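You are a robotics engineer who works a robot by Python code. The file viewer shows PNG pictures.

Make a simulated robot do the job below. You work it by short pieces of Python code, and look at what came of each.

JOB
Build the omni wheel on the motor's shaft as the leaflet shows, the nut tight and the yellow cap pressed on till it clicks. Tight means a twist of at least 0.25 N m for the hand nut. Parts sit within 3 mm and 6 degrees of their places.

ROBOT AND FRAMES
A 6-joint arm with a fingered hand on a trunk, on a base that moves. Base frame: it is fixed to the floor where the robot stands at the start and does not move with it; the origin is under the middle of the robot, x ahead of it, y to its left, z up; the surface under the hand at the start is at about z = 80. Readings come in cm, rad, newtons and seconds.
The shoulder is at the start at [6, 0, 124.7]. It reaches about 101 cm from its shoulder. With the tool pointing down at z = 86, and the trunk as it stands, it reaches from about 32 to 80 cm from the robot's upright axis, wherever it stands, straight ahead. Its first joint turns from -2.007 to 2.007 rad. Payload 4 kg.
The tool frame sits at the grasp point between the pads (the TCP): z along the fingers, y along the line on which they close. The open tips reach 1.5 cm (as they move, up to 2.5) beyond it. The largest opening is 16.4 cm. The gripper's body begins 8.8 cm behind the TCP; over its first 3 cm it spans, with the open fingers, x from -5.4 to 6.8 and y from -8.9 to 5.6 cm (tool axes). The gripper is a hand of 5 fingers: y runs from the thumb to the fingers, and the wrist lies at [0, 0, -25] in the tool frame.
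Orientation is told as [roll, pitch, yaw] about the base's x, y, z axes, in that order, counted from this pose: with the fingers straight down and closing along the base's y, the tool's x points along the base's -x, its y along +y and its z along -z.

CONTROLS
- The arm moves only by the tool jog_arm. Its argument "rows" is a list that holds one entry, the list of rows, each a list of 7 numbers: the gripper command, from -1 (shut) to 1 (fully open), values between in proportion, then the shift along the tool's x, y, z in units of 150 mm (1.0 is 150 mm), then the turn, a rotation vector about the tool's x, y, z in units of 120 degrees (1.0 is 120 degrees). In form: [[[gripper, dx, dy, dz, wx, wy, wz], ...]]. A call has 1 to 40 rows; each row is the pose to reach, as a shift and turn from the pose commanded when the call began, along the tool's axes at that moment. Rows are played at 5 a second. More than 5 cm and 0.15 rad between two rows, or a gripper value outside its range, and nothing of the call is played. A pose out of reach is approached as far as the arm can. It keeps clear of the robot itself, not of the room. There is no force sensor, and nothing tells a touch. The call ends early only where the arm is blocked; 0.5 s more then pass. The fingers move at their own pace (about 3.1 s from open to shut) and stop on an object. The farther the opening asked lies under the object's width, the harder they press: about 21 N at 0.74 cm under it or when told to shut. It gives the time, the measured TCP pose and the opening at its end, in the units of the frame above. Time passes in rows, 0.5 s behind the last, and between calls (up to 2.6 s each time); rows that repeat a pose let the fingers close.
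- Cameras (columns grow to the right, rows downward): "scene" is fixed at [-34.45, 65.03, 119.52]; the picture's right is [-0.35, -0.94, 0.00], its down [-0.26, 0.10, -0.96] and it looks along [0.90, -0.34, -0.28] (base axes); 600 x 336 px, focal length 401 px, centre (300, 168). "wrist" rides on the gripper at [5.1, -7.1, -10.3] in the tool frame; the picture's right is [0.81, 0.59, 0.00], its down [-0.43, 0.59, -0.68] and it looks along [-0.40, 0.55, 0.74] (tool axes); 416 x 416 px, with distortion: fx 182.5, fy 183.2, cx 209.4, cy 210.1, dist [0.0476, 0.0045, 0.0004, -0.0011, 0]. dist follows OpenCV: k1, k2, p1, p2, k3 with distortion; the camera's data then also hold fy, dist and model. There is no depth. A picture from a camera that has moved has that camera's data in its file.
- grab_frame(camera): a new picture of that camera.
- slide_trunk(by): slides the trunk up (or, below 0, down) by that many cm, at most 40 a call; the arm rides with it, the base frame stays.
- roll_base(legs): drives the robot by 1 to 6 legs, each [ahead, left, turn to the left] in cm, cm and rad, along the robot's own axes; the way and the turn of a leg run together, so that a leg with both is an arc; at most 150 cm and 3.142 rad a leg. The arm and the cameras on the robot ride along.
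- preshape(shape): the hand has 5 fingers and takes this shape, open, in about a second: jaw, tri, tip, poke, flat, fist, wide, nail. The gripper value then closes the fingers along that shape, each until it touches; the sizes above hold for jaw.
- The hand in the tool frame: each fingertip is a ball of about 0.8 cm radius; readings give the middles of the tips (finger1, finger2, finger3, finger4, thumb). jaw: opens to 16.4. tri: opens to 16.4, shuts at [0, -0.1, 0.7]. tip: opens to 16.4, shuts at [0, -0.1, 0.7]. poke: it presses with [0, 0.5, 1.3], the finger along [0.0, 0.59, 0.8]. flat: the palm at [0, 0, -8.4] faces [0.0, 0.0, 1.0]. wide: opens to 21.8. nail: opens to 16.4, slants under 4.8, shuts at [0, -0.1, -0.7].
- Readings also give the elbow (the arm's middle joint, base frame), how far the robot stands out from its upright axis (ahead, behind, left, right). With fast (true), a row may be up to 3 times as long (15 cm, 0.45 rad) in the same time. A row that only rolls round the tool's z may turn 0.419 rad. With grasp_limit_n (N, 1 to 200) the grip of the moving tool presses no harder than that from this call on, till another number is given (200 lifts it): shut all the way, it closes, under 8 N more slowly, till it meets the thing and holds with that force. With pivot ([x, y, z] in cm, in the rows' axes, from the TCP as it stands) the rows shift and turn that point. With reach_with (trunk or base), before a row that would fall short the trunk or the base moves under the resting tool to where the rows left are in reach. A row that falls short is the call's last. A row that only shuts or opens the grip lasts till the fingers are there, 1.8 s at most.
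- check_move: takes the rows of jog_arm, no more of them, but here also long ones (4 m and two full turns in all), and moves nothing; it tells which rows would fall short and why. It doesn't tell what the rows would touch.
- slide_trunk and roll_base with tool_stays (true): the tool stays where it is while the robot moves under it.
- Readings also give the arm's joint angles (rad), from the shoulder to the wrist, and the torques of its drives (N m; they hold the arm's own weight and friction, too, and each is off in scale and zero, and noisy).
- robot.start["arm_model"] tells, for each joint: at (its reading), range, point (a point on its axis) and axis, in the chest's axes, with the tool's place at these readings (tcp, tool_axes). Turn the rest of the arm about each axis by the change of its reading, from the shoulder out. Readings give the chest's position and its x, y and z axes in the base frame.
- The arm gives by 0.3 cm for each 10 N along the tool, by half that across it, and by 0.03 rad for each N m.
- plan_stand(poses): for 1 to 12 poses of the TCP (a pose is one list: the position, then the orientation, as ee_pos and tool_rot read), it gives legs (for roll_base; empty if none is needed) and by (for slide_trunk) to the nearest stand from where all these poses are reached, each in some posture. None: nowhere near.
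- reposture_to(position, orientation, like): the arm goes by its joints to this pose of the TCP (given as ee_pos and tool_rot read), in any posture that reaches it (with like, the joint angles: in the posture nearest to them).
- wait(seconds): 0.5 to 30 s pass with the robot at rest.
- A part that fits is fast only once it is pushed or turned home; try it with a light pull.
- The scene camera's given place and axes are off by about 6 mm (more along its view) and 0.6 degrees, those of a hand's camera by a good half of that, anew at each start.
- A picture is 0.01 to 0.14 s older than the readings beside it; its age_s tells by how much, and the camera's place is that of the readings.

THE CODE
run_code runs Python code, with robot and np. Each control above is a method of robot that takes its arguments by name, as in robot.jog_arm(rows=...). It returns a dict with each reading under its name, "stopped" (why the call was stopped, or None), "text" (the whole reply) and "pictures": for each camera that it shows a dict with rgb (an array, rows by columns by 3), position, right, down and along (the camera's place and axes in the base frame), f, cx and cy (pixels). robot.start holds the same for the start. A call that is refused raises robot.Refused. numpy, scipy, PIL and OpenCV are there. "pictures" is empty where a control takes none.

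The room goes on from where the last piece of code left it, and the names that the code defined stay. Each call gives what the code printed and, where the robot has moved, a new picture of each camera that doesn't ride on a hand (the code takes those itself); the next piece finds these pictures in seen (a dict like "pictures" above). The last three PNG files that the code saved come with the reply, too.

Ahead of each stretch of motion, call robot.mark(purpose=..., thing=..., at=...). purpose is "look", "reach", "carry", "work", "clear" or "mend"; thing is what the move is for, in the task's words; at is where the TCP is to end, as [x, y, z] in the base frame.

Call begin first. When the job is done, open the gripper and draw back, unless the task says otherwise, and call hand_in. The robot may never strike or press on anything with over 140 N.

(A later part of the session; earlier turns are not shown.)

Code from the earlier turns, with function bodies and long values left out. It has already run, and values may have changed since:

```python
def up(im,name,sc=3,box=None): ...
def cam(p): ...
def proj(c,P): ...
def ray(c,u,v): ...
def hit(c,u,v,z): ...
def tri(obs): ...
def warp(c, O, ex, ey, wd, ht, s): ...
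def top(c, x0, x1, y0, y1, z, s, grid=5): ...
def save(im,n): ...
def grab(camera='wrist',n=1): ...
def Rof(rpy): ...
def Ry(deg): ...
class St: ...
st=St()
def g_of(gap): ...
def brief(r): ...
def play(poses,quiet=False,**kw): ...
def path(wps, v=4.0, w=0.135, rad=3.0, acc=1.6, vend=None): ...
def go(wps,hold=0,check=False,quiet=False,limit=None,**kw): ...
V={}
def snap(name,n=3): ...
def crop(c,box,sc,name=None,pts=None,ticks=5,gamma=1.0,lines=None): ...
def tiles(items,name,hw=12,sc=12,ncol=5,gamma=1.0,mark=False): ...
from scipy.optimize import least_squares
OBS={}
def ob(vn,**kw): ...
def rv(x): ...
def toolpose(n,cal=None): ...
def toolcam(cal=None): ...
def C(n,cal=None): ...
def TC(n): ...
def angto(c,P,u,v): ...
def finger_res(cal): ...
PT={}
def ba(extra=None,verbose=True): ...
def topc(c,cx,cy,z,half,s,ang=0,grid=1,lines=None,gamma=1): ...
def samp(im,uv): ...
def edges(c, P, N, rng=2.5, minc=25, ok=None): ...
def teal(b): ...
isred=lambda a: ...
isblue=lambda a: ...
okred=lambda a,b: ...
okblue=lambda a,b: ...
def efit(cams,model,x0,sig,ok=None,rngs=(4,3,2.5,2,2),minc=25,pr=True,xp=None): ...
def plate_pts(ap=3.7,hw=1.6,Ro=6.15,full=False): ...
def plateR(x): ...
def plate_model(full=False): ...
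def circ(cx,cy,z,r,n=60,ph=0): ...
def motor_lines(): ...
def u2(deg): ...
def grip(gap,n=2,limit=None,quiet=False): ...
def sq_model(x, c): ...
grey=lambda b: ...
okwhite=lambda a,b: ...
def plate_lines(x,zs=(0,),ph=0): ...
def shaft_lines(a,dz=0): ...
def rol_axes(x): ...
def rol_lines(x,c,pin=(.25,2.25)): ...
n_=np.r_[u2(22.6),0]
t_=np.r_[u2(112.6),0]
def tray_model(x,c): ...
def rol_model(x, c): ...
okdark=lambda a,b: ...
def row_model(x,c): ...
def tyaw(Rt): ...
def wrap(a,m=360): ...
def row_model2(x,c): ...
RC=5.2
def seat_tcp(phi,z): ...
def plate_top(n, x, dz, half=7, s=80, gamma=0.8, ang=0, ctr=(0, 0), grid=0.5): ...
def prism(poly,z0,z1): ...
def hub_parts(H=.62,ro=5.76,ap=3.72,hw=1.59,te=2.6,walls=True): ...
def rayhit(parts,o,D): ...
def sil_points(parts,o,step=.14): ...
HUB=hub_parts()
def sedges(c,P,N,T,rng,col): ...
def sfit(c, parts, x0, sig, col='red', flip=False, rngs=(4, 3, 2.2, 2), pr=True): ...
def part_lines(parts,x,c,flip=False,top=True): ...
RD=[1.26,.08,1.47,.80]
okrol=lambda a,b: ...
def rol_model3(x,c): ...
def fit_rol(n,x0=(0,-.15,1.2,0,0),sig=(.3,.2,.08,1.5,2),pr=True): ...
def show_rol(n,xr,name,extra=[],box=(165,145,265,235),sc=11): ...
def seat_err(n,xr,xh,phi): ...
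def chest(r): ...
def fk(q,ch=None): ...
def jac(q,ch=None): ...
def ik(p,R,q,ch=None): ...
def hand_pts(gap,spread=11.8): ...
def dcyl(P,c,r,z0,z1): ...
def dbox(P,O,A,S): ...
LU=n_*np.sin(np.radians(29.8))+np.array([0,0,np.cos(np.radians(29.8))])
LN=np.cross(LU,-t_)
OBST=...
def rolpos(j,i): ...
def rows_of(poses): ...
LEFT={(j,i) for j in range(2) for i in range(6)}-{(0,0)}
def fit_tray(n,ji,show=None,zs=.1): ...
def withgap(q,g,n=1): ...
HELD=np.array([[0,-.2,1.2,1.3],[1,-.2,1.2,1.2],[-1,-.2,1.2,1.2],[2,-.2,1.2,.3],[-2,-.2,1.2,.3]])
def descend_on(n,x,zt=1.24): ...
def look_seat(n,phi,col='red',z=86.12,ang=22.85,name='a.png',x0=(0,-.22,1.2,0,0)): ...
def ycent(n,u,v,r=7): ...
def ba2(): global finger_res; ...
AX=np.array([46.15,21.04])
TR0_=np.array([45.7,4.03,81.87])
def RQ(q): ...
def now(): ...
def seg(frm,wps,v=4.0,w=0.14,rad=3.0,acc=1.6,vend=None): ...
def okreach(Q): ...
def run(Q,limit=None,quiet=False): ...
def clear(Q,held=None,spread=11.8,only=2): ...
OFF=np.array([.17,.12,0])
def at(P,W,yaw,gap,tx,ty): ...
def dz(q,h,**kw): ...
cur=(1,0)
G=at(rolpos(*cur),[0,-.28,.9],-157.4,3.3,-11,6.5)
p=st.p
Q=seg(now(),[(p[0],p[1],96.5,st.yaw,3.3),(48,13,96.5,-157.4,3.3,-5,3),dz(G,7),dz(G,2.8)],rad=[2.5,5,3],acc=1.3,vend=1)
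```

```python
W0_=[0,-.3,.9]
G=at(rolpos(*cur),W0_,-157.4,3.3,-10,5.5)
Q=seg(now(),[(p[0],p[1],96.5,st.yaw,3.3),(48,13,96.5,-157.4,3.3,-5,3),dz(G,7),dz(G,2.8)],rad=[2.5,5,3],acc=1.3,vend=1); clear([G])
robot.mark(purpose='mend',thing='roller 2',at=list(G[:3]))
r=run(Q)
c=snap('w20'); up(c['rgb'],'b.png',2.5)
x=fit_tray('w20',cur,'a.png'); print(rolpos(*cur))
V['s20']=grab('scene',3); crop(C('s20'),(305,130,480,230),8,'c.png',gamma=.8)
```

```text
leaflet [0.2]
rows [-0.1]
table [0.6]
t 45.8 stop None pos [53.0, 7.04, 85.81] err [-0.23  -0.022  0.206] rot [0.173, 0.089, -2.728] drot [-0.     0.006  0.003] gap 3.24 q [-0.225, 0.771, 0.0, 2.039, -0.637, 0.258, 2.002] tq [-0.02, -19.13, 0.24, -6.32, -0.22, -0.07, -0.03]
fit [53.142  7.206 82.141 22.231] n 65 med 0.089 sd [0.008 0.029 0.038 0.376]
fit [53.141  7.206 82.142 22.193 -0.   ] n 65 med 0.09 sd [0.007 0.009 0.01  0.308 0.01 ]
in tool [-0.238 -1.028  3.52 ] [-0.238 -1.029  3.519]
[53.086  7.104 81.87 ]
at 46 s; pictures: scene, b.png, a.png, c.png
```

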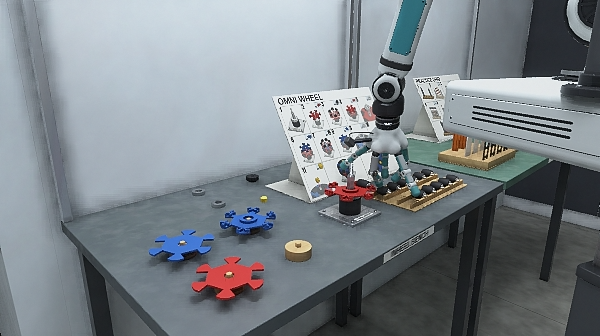

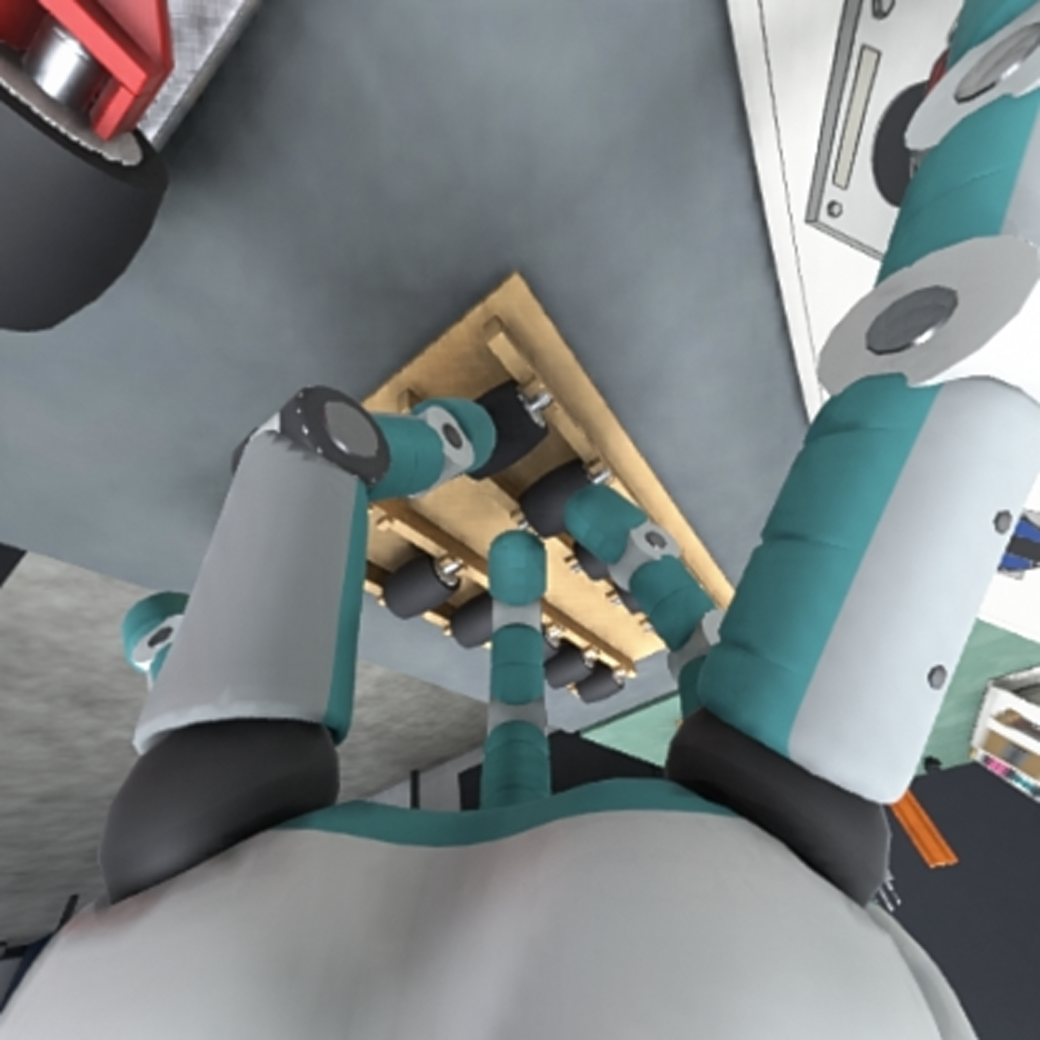

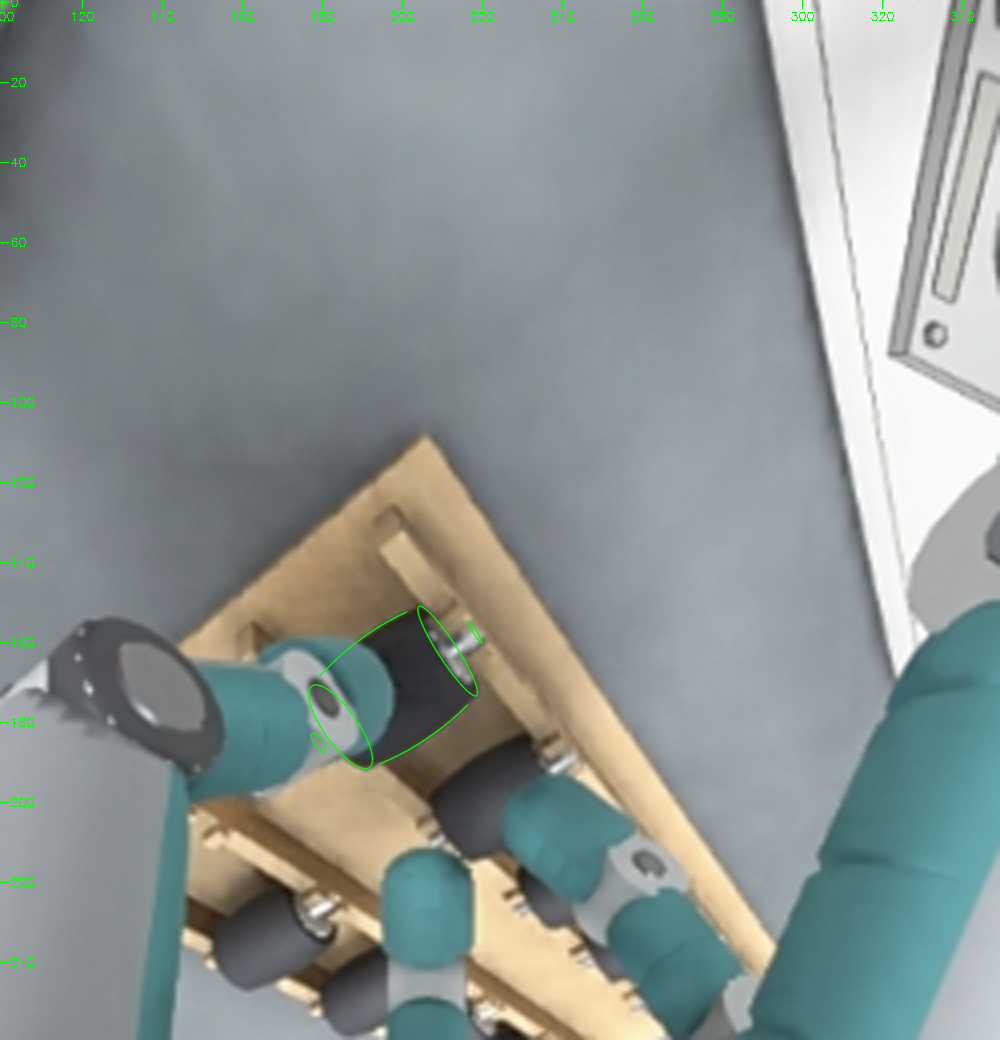

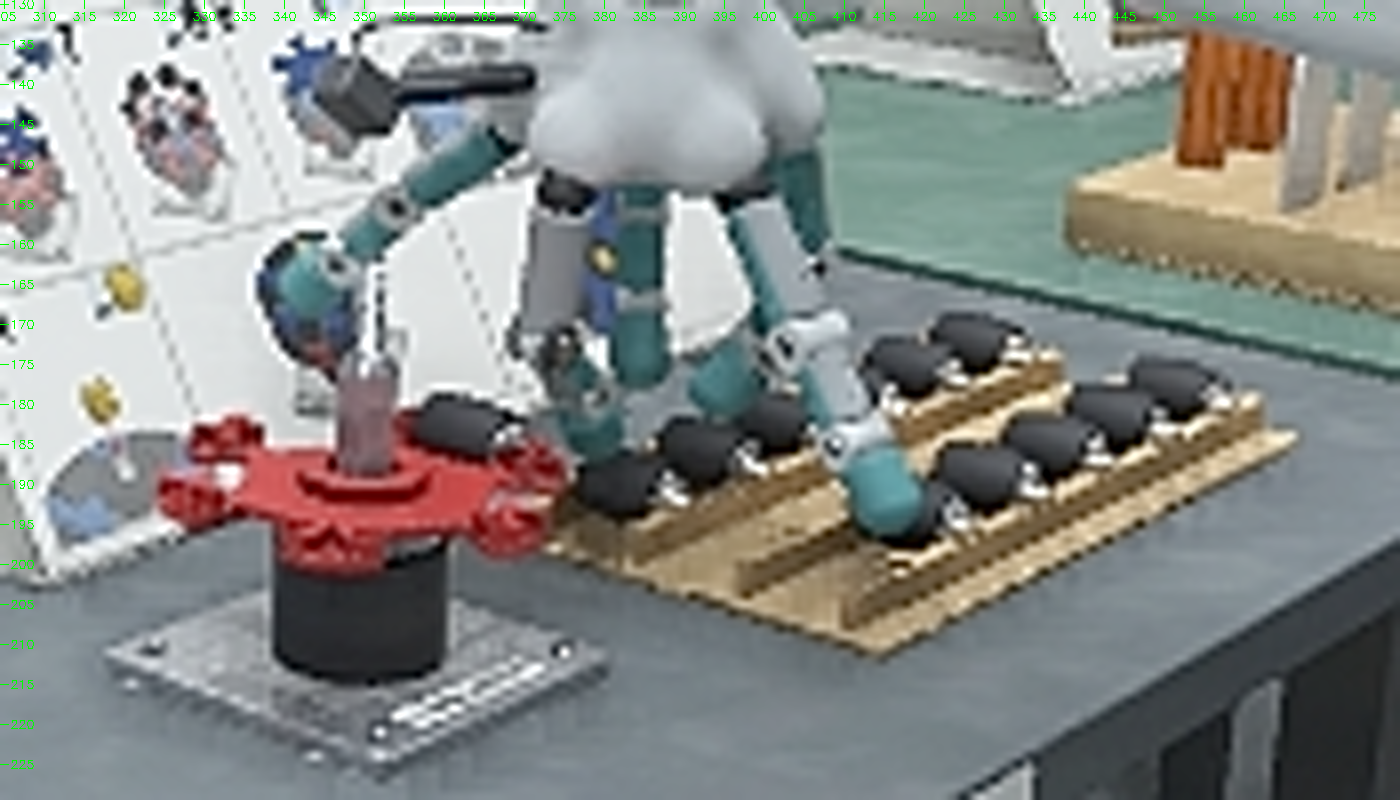

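```python
def fit_tray(n,ji,show=None,z=81.92):
    c=C(n)
    x=efit([c],rol_model3,[*rolpos(*ji)[:2],z,22.5,0],[.5,.5,.002,.7,.01],okrol,rngs=(6,4,3,2,1.6))
    p,Rt=toolpose(n); print('vs nominal',x[:3]-rolpos(*ji),'in tool',Rt.T@(x[:3]-p))
    if show: crop(c,(150,110,290,240),6,show,ticks=20,gamma=.8,lines=rol_lines(np.r_[x,RD],c,(.25,2.15)))
    return x
def pick_rows(n,x,W):
    p,Rt=toolpose(n); q=now(); q[:3]+=x[:3]-Rt@W-p; q[3]+=.5*wrap(x[3]-np.degrees(np.arctan2(*(Rt@rv([0,-np.radians(st.ty),0]))[1::-1,0])),180)
    print('target',q)
    Q=seg(now(),[dz(q,1.5),q],v=1.2,acc=.8,vend=.4,rad=.5)
    return np.r_[Q,Q[-1:],withgap(Q[-1],1.7,2)]
x=fit_tray('w20',cur)
Q=pick_rows('w20',x,[0,-.3,.88])
r=run(Q,limit=6); print(r['fingertips'])
c=snap('w21'); xr=fit_rol('w21',(0,-.3,1.0,0,5.5),(.3,.2,.15,1.5,2)); show_rol('w21',xr,'b.png')
p,Rt=toolpose('w21'); print(p+Rt@xr[:3],Rt.T@(x[:3]-p))
up(c['rgb'],'a.png',2.5)
```

```text
fit [53.154  7.041 81.92  22.753 -0.   ] n 64 med 0.217 sd [0.008 0.008 0.002 0.4   0.01 ]
vs nominal [ 0.068 -0.063  0.05 ] in tool [-0.312 -0.912  3.758]
target [  53.144    7.137   82.647 -157.452    3.3    -10.       5.5  ]
t 48.5 stop None pos [53.01, 7.05, 82.7] err [-0.134 -0.087  0.053] rot [0.176, 0.092, -2.732] drot [-0.002  0.002 -0.001] gap 2.46 q [-0.229, 0.848, 0.0, 2.007, -0.771, 0.223, 2.149] tq [0.76, -18.92, 0.16, -5.41, -0.21, 0.37, -0.13]
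[[9.99, -3.33, -0.02], [1.12, 1.61, 0.61], [-1.15, 1.66, 0.62], [-10.14, -3.44, -0.18], [0.02, -2.04, 0.71]]
fit [-0.002 -0.26   0.776  0.24   6.481] n 40 med 0.146 sd [0.032 0.028 0.048 0.709 0.879]
[53.145  7.152 82.047] [-0.049 -0.178  0.915]
at 49 s; pictures: scene, b.png, a.png
```

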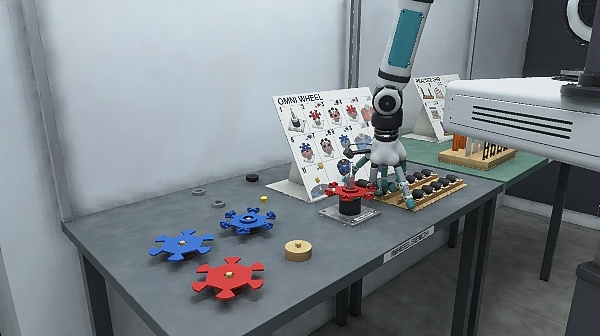

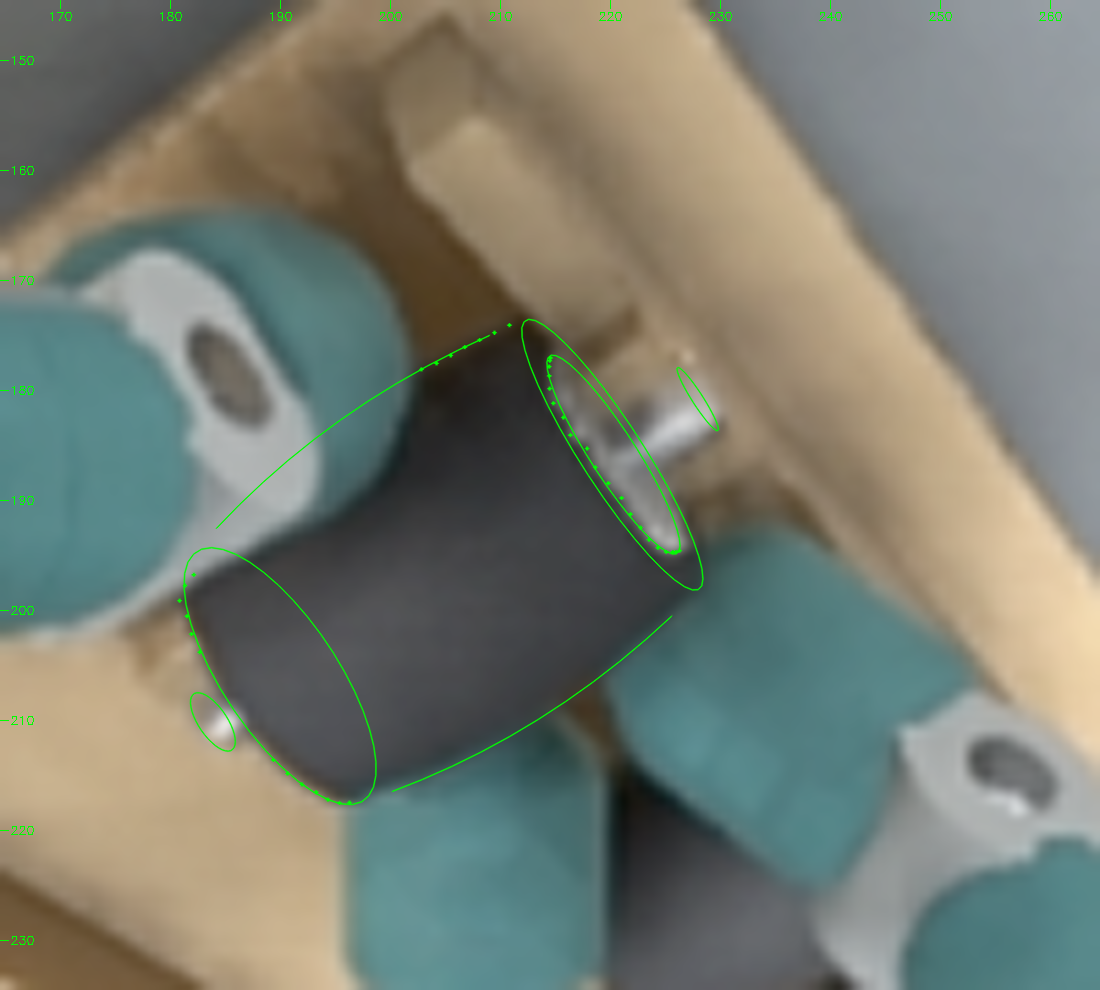

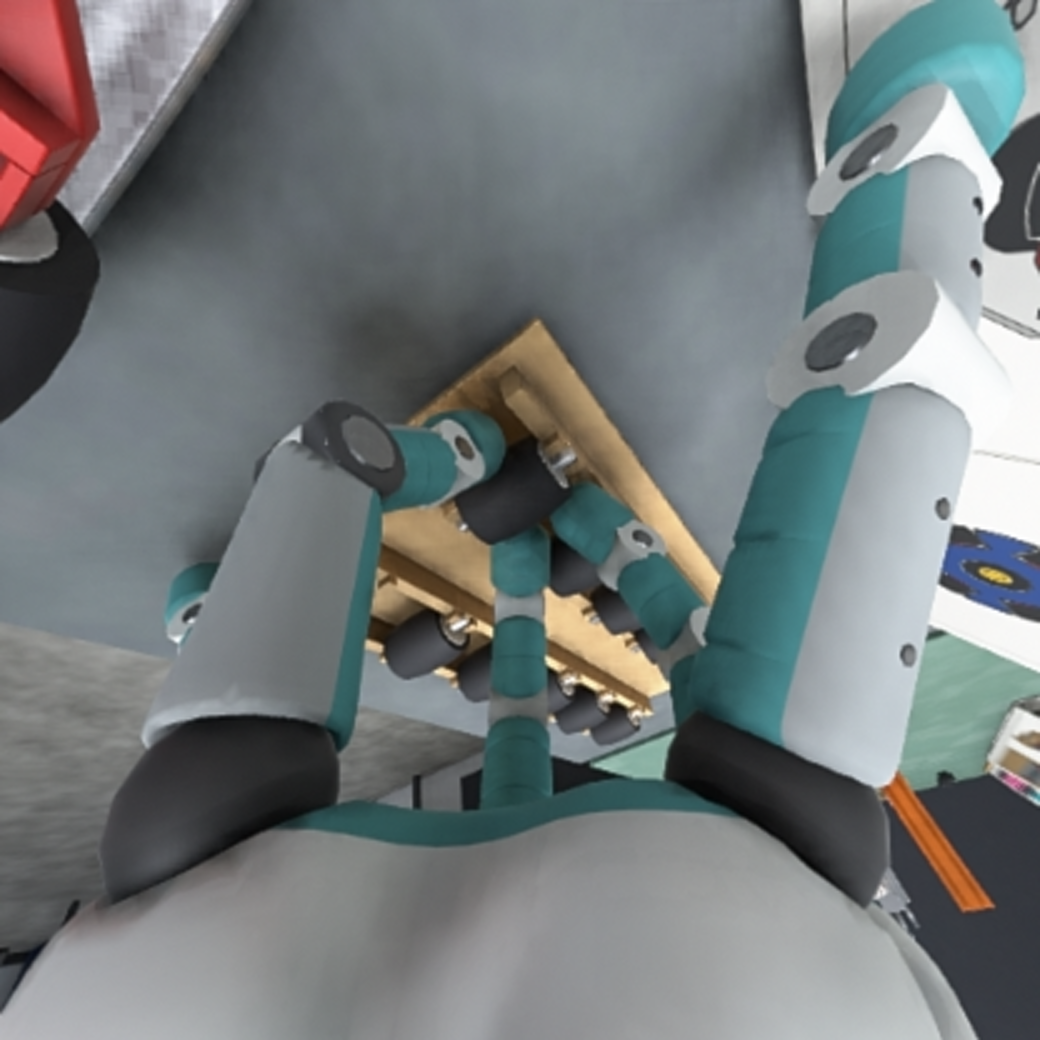

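```python
def seatpos(phi,z): return np.r_[AX+RC*u2(phi),z]
ZH=86.1
phi=112.85; W=[-.02,-.25,.85]
H=at(seatpos(phi,ZH+2.2),W,phi+90-360,1.7,st.tx,st.ty)
q=now()
Q=seg(q,[dz(q,5),(48.5,13,97,H[3],1.7,st.tx,st.ty),dz(H,97-H[2]),H],rad=[2,5,2.5],v=3.5,acc=.9,vend=.7); clear(Q,HELD,10.3); okreach(Q)
robot.mark(purpose='carry',thing='roller 2',at=list(dz(H,-1.6)[:3]))
r=run(Q)
def look_seat(n,phi,col='red',ang=22.85,name='a.png'):
    c=snap(n); xh=sfit(C(n),HUB,[*AX,ZH,ang,0,0],[1,1,1,5,1,1],col=col,rngs=(5,4,3,2.2,2)); xr=fit_rol(n,(*W,0,st.ty),(.3,.2,.12,1.5,2)); d,dy=seat_err(n,xr,xh,phi)
    show_rol(n,xr,name,part_lines(HUB,xh,C(n)),box=(160,140,305,255),sc=7)
    return d,dy,xh,xr
d,dy,xh,xr=look_seat('w22',phi)
```

```text
shaft [5.3, 5.4, 6.0, 6.3, 4.6, 4.2, 3.2, 2.1, 1.2, 2.3, 2.0, 1.3, 1.3, 1.3, 1.3]
wheel [2.4, 2.5, 2.8, 3.6, 4.3, 5.5, 6.3, 6.8, 6.8, 6.7, 4.4, 2.0, 0.3, -0.7, -1.0]
leaflet [0.9, 1.6, 2.8, 4.6, 6.4, 8.0, 9.0, 9.1, 9.0, 9.8, 9.6, 8.7, 8.1, 7.8, 7.7]
rows [-2.4, -0.9, 1.5, 4.2, 7.2, 10.3, 13.1, 15.4, 17.7, 20.1, 19.9, 18.7, 17.9, 17.5, 17.3]
table [0.2, 1.7, 4.1, 6.8, 9.5, 11.9, 13.5, 14.0, 14.0, 13.9, 11.6, 9.2, 7.5, 6.5, 6.2]
t 52.0 stop None pos [44.15, 25.61, 89.27] err [-0.132 -0.227  0.091] rot [0.175, 0.092, -2.729] drot [-0.001  0.002 -0.003] gap 2.56 q [-0.695, 0.679, 0.0, 2.065, -0.513, 0.403, 2.335] tq [0.67, -18.25, 0.18, -6.41, -0.14, 0.19, -0.04]
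sfit [46.273 21.075 86.135 22.941 -0.127 -0.094 -0.148] n 222 med 0.118 sd [0.005 0.014 0.013 0.08  0.113 0.091]
fit [ 0.021 -0.373  0.7    1.422  6.858] n 40 med 0.136 sd [0.032 0.03  0.045 0.68  0.935]
to go [-0.006  0.108 -2.217] radial 0.102 tangential -0.037 dyaw 1.66 pitch -1.15
at 52 s; pictures: scene, a.png
```

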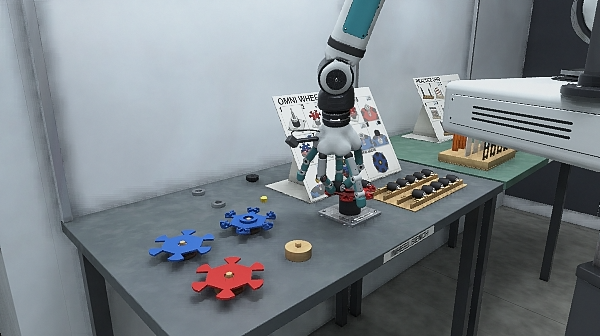

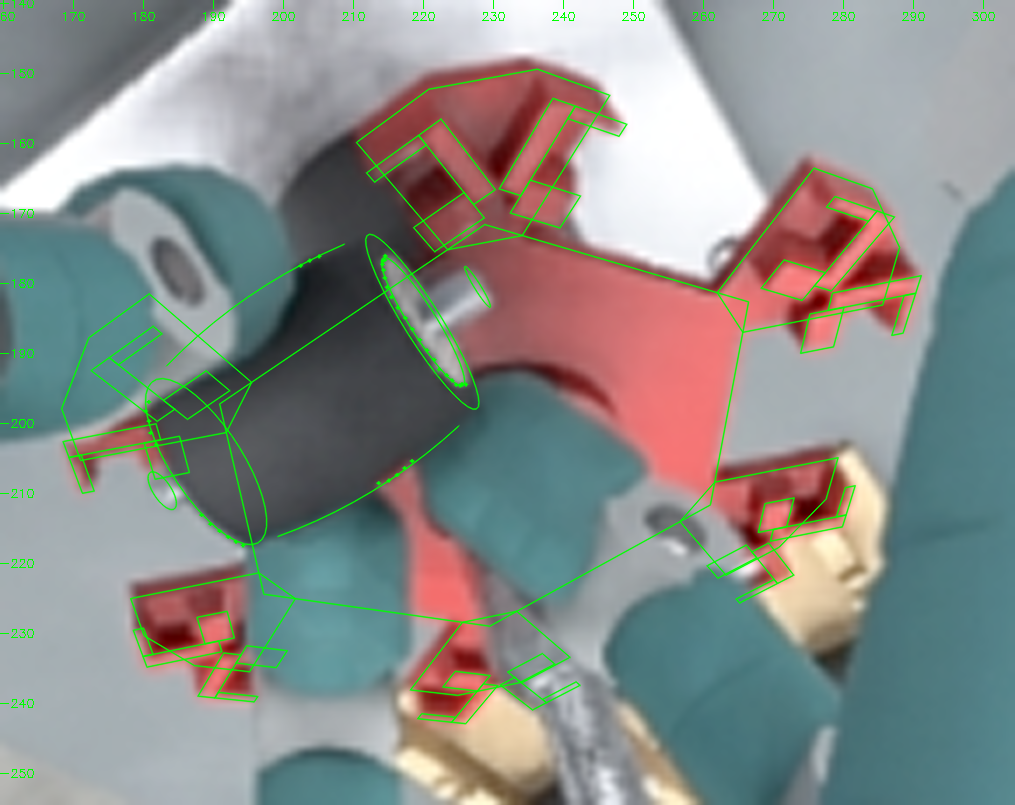

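```python
def joint(items,x0):
    global RD
    x=np.array(x0,float)
    def mod(x,n,k):
        global RD
        RD=list(x[4:8]); return rol_model3(np.r_[x[:3]+np.r_[u2(x[3]),0]*x[8]*k[0]-np.r_[u2(x[3]+90),0]*x[9]*k[1],x[3],0],cs[n])
    cs={n:C(n) for n,_ in items}
    for rg in (4,3,2,1.6):
        M=[]
        for n,k in items:
            P,N,T=mod(x,n,k); M.append(edges(cs[n],P,(N,T),rg,25,okrol))
        f=lambda x:np.concatenate([((np.sum((proj(cs[n],mod(x,n,k)[0])-m)*nn,1)+x[10])/.3)[g] for (n,k),(m,nn,g) in zip(items,M)])
        s=least_squares(f,x,loss='cauchy',f_scale=1.5); x=s.x
    print(x,len(s.fun),np.median(np.abs(s.fun))*.3,np.sqrt(np.diag(np.linalg.pinv(s.jac.T@s.jac)))); return x
RD0=list(RD)
xj=joint([('w10',(0,0)),('w10',(0,1)),('w10',(0,2)),('w10',(1,2)),('w11',(0,0)),('w11',(0,1)),('w11',(0,2)),('w13',(1,0)),('w17',(0,1)),('w17',(1,0)),('w17',(1,1)),('w5',(0,0)),('w1',(0,1)),('w1',(1,1))],[*TR0_,22.5,*RD0,8,4.6,0])
RD=RD0
```

```text
[45.72   4.072 81.862 22.478  1.283  0.077  1.5    0.809  7.994  4.599  0.023] 743 0.31928769220605974 [0.003 0.004 0.005 0.019 0.003 0.002 0.004 0.005 0.005 0.002 0.055]
at 52 s; pictures: none, as the robot has not moved
```

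```python
RD=[1.285,.077,1.497,.81]; TR0_=np.array([45.72,4.07,81.86])
for n in ('w15','w16'):
    xh=sfit(C(n),HUB,[*AX,ZH,22.85,0,0],[1,1,1,5,3,3],pr=False); xr=fit_rol(n,(0,-.2,1.4,0,0),(.3,.3,.3,1.5,2)); seat_err(n,xr,xh,-67.15)
xr=fit_rol('w21',(0,-.3,1.0,0,5.5),(.3,.2,.3,1.5,2)); p,Rt=toolpose('w21'); print(p+Rt@xr[:3])
W=[-.05,-.2,.95]
xh=sfit(C('w22'),HUB,[*AX,ZH,22.85,0,0],[1,1,1,5,1,1],pr=False); xr=fit_rol('w22',(*W,0,st.ty),(.3,.2,.12,1.5,2)); d,dy=seat_err('w22',xr,xh,phi)
```

```text
fit [-0.172 -0.212  1.406  0.732  0.712] n 34 med 0.101 sd [0.029 0.033 0.055 0.688 0.994]
to go [-0.05  -0.134  0.007] radial 0.104 tangential -0.098 dyaw 0.89 pitch -0.74
fit [-0.118 -0.268  1.495  0.504  0.053] n 47 med 0.09 sd [0.025 0.024 0.041 0.454 0.712]
to go [-0.036 -0.095  0.067] radial 0.073 tangential -0.070 dyaw 0.60 pitch -0.07
fit [-0.099 -0.13   0.98   0.066  6.205] n 40 med 0.144 sd [0.032 0.028 0.048 0.704 0.863]
[53.137  6.969 81.86 ]
fit [-0.078 -0.246  0.905  1.327  6.655] n 40 med 0.126 sd [0.031 0.029 0.045 0.677 0.919]
to go [ 0.004  0.288 -2.029] radial 0.264 tangential -0.116 dyaw 1.53 pitch -0.97
at 52 s; pictures: none, as the robot has not moved
```

```python
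RDT=[1.285,.077,1.497,.81]; RD=[1.273,.079,1.484,.805]; W=[-.03,-.27,.85]
xr=fit_rol('w22',(*W,0,st.ty),(.3,.2,.12,1.5,2)); d,dy=seat_err('w22',xr,xh,phi)
def lower_rows(d,dy,left=.28):
    q=now(); q[:2]+=d[:2]; q[3]+=np.clip(.6*(dy-.6),-1.5,1.5); h=d[2]+left
    return seg(now(),[dz(q,-min(.35,-h/3)),dz(q,h)],v=.55,acc=.35,vend=.25,rad=.1)
Q=lower_rows(d,dy); print(len(Q))
r=run(Q)
d,dy,xh,xr=look_seat('w23',phi)
crop(V['w23'],(165,145,265,235),10,'b.png',gamma=.6)
```

```text
fit [-0.027 -0.311  0.801  1.346  6.702] n 40 med 0.122 sd [0.031 0.029 0.044 0.67  0.908]
to go [-0.001  0.196 -2.125] radial 0.181 tangential -0.075 dyaw 1.56 pitch -1.01
6
t 53.6 stop None pos [44.14, 25.91, 87.46] err [-0.141 -0.123  0.127] rot [0.177, 0.09, -2.718] drot [-0.003  0.003 -0.002] gap 2.48 q [-0.7, 0.73, 0.0, 2.042, -0.546, 0.382, 2.367] tq [-0.59, -17.59, 0.16, -6.14, -0.07, -0.17, 0.0]
sfit [46.119 21.087 86.155 21.991 -3.163 -2.572 -0.174] n 188 med 0.143 sd [0.004 0.013 0.01  0.087 0.134 0.098]
fit [ 0.001 -0.319  0.794 -0.386  6.324] n 40 med 0.191 sd [0.034 0.035 0.05  0.644 0.905]
to go [-0.045 -0.02  -0.524] radial -0.001 tangential 0.049 dyaw -1.54 pitch -1.09
at 54 s; pictures: scene, a.png, b.png
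```

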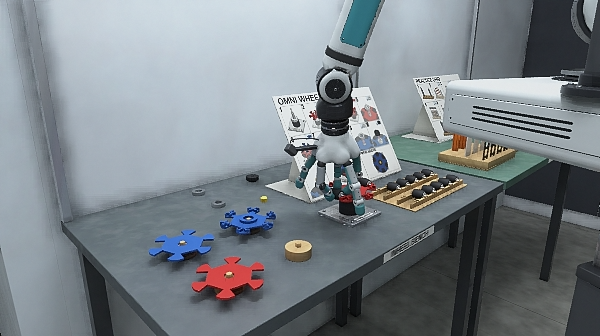

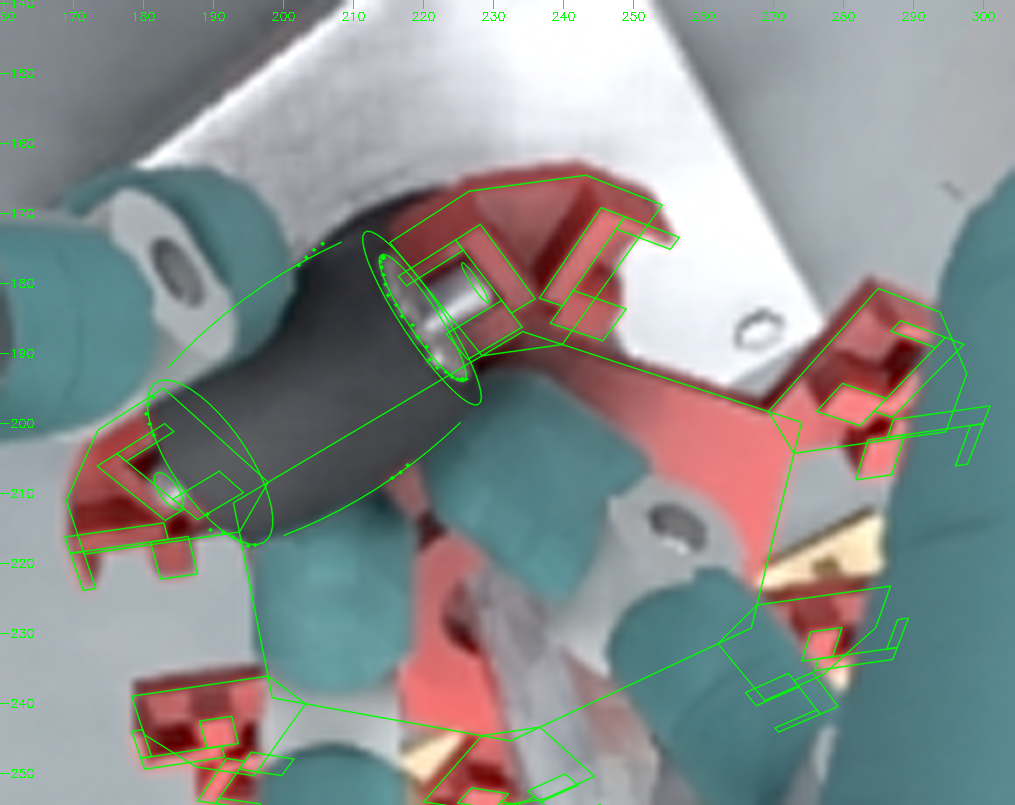

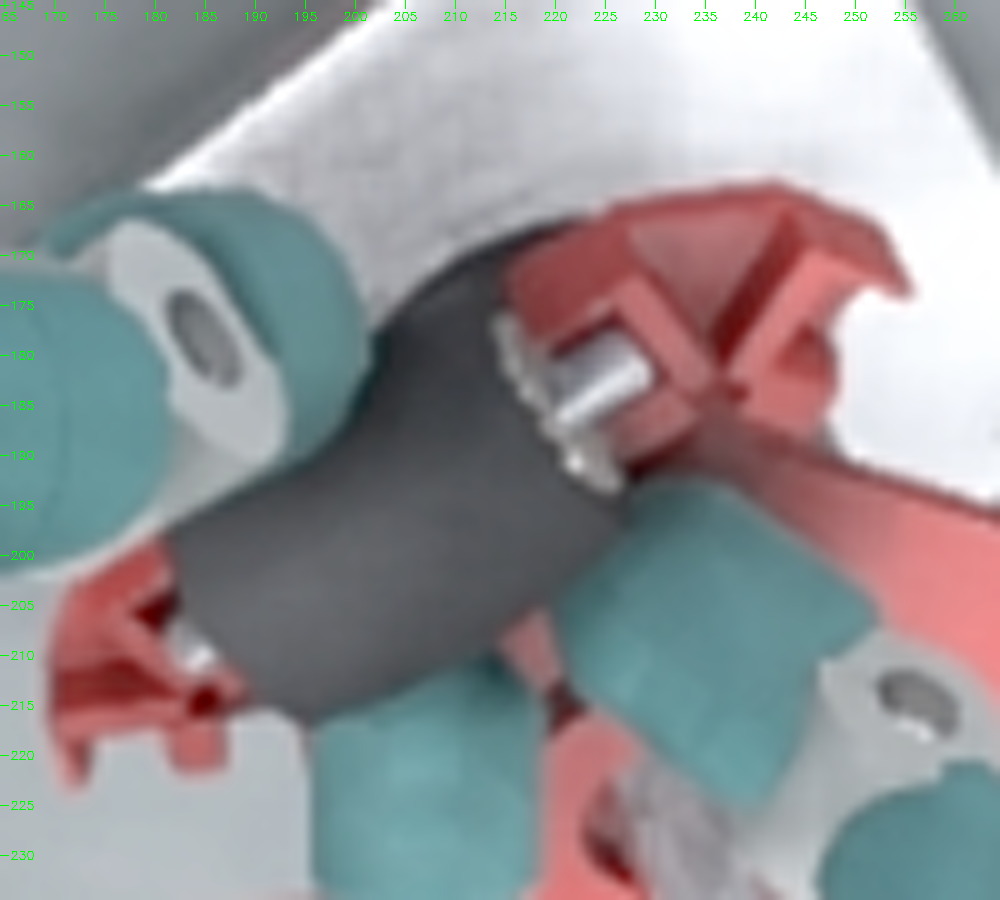

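```python
c=snap('w23',8)
xh=sfit(C('w23'),HUB,xh,[1,1,1,5,5,5]); xr=fit_rol('w23',(*W,0,st.ty),(.3,.2,.12,1.5,2)); d,dy=seat_err('w23',xr,xh,phi)
p,Rt=toolpose('w23'); Rh=plateR(xh)@rv([0,0,np.radians(90)])
def inhub(Pt): return (np.array(Pt)@Rt.T+p-xh[:3])@Rh
a=rol_axes(xr)[0]
print('pins',inhub([xr[:3]+a*2.15,xr[:3]+a*1.6,xr[:3]-a*1.6,xr[:3]-a*2.15])); print('tips',inhub(np.array(st.r['fingertips'])[[1,2,4]]))
crop(V['w23'],(165,190,210,230),22,'a.png',gamma=.6)
crop(V['w23'],(205,160,250,200),22,'b.png',gamma=.6)
V['s23']=grab('scene',4); crop(C('s23'),(305,160,385,225),14,'c.png',gamma=.7)
```

```text
sfit [46.119 21.084 86.156 22.016 -3.251 -2.622 -0.161] n 195 med 0.142 sd [0.004 0.013 0.01  0.083 0.133 0.096]
fit [-0.002 -0.315  0.799 -0.427  6.359] n 40 med 0.174 sd [0.033 0.035 0.05  0.638 0.899]
to go [-0.047 -0.018 -0.528] radial 0.001 tangential 0.050 dyaw -1.55 pitch -1.13
pins [[ 5.225 -2.209  0.711]
 [ 5.209 -1.66   0.733]
 [ 5.116  1.536  0.857]
 [ 5.1    2.086  0.879]]
tips [[ 3.386 -1.192  1.27 ]
 [ 3.18   1.046  1.101]
 [ 6.887 -0.032  0.7  ]]
at 54 s; pictures: a.png, b.png, c.png
```

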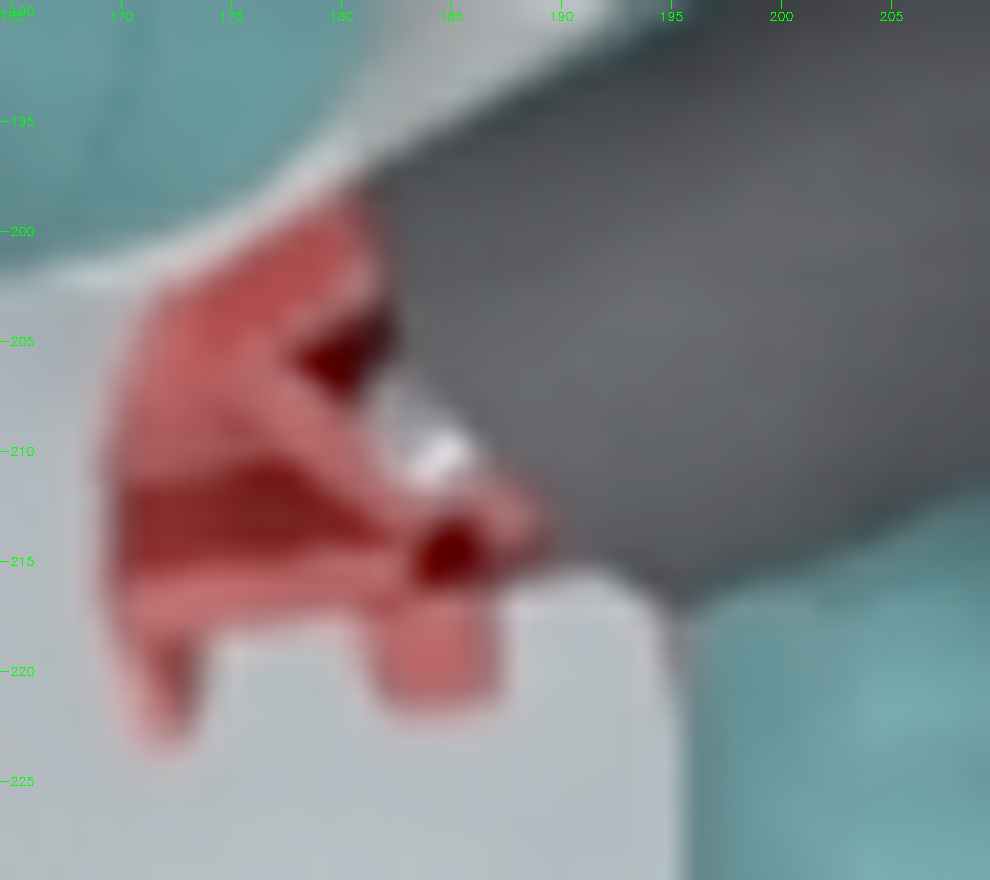

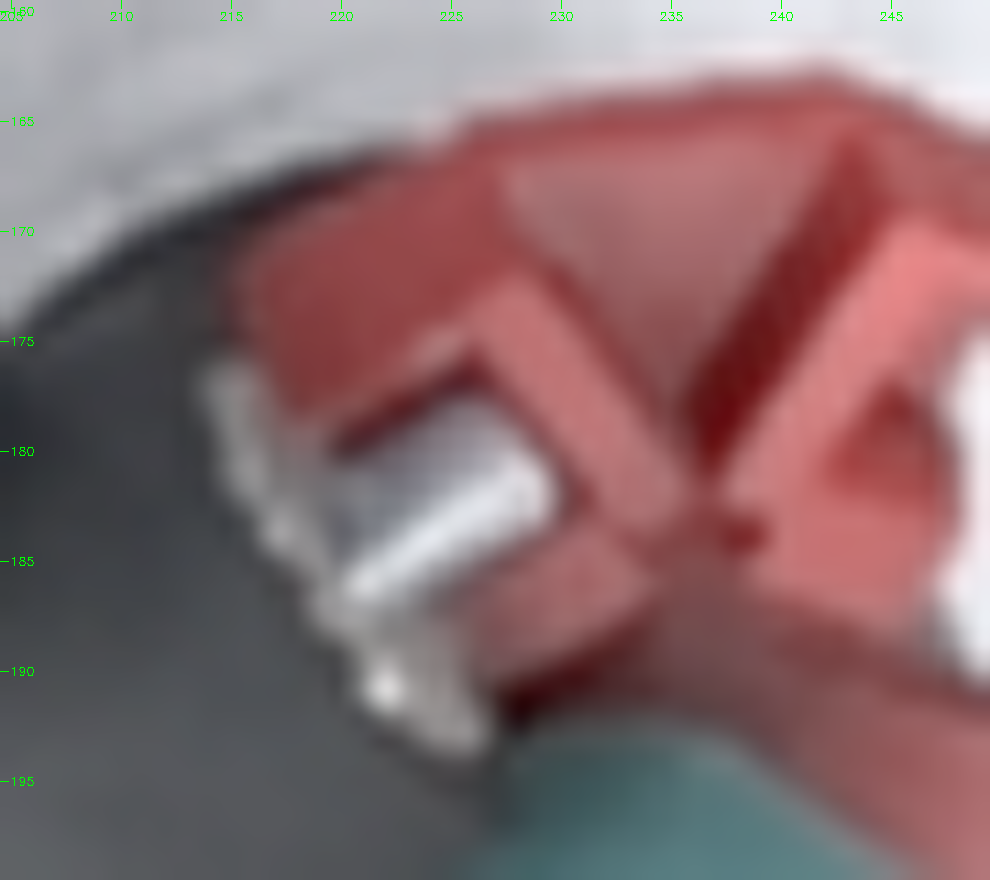

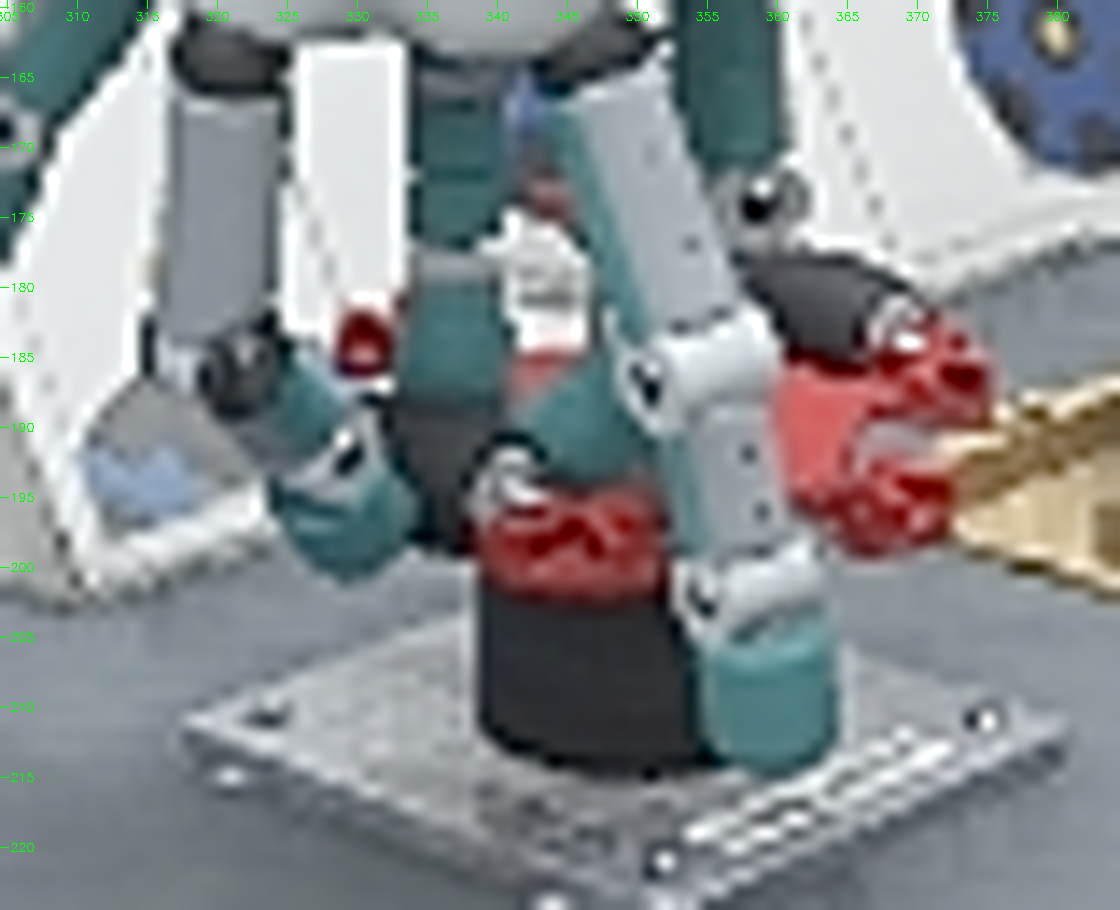

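```python
robot.mark(purpose='clear',thing='roller 2',at=list(st.p+[0,0,3]))
q=now()
Q=np.array([dz(q,.05,gap=3.3),dz(q,.25,gap=3.3),dz(q,.8,gap=3.3),dz(q,1.7,gap=3.3),dz(q,2.6,gap=3.3)])
r=run(Q)
c=snap('w24')
xh=sfit(C('w24'),HUB,[*AX,ZH,22.85,0,0],[1,1,1,5,5,5],rngs=(5,4,3,2.2,2))
def check_seated(n,xh,phis,name=None,box=(160,120,305,255),sc=7):
    c=C(n); L=[]
    for ph in phis:
        ph=ph+wrap(xh[3]+30-ph,60); S=xh[:3]+plateR(np.r_[xh[:3],0,xh[4:6]])@np.r_[RC*u2(ph),.3]
        x=efit([c],rol_model3,[*S,ph+90,0],[.3,.3,.1,3,3],okrol,rngs=(3.5,2.5,2,1.6),pr=False); d=x[:3]-S
        print('seat %.0f: radial %.2f tang %.2f up %.2f yaw %.1f pitch %.1f n %d'%(ph,d[:2]@u2(ph),d[:2]@u2(ph+90),d[2],x[3]-ph-90,x[4],efit.M[0][2].sum()))
        L+=rol_lines(np.r_[S,ph+90,0,RD],c,(.25,2.15))
    if name: crop(c,box,sc,name,ticks=20,gamma=.65,lines=L)
check_seated('w24',xh,[112.85],'a.png')
V['s24']=grab('scene',4); crop(C('s24'),(305,160,385,225),12,'c.png',gamma=.7)
```

```text
t 55.7 stop None pos [44.15, 25.9, 89.96] err [-0.131 -0.133  0.027] rot [0.175, 0.09, -2.718] drot [-0.002  0.004 -0.002] gap 3.24 q [-0.698, 0.661, 0.0, 2.065, -0.49, 0.421, 2.307] tq [-0.08, -18.17, 0.19, -6.95, -0.15, 0.16, -0.05]
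sfit [46.17  21.049 86.077 22.525 -0.221  0.066 -0.107] n 265 med 0.126 sd [0.004 0.012 0.011 0.074 0.114 0.093]
seat 113: radial 0.04 tang 0.01 up 0.04 yaw -1.5 pitch 0.5 n 60
at 56 s; pictures: scene, a.png, c.png
```

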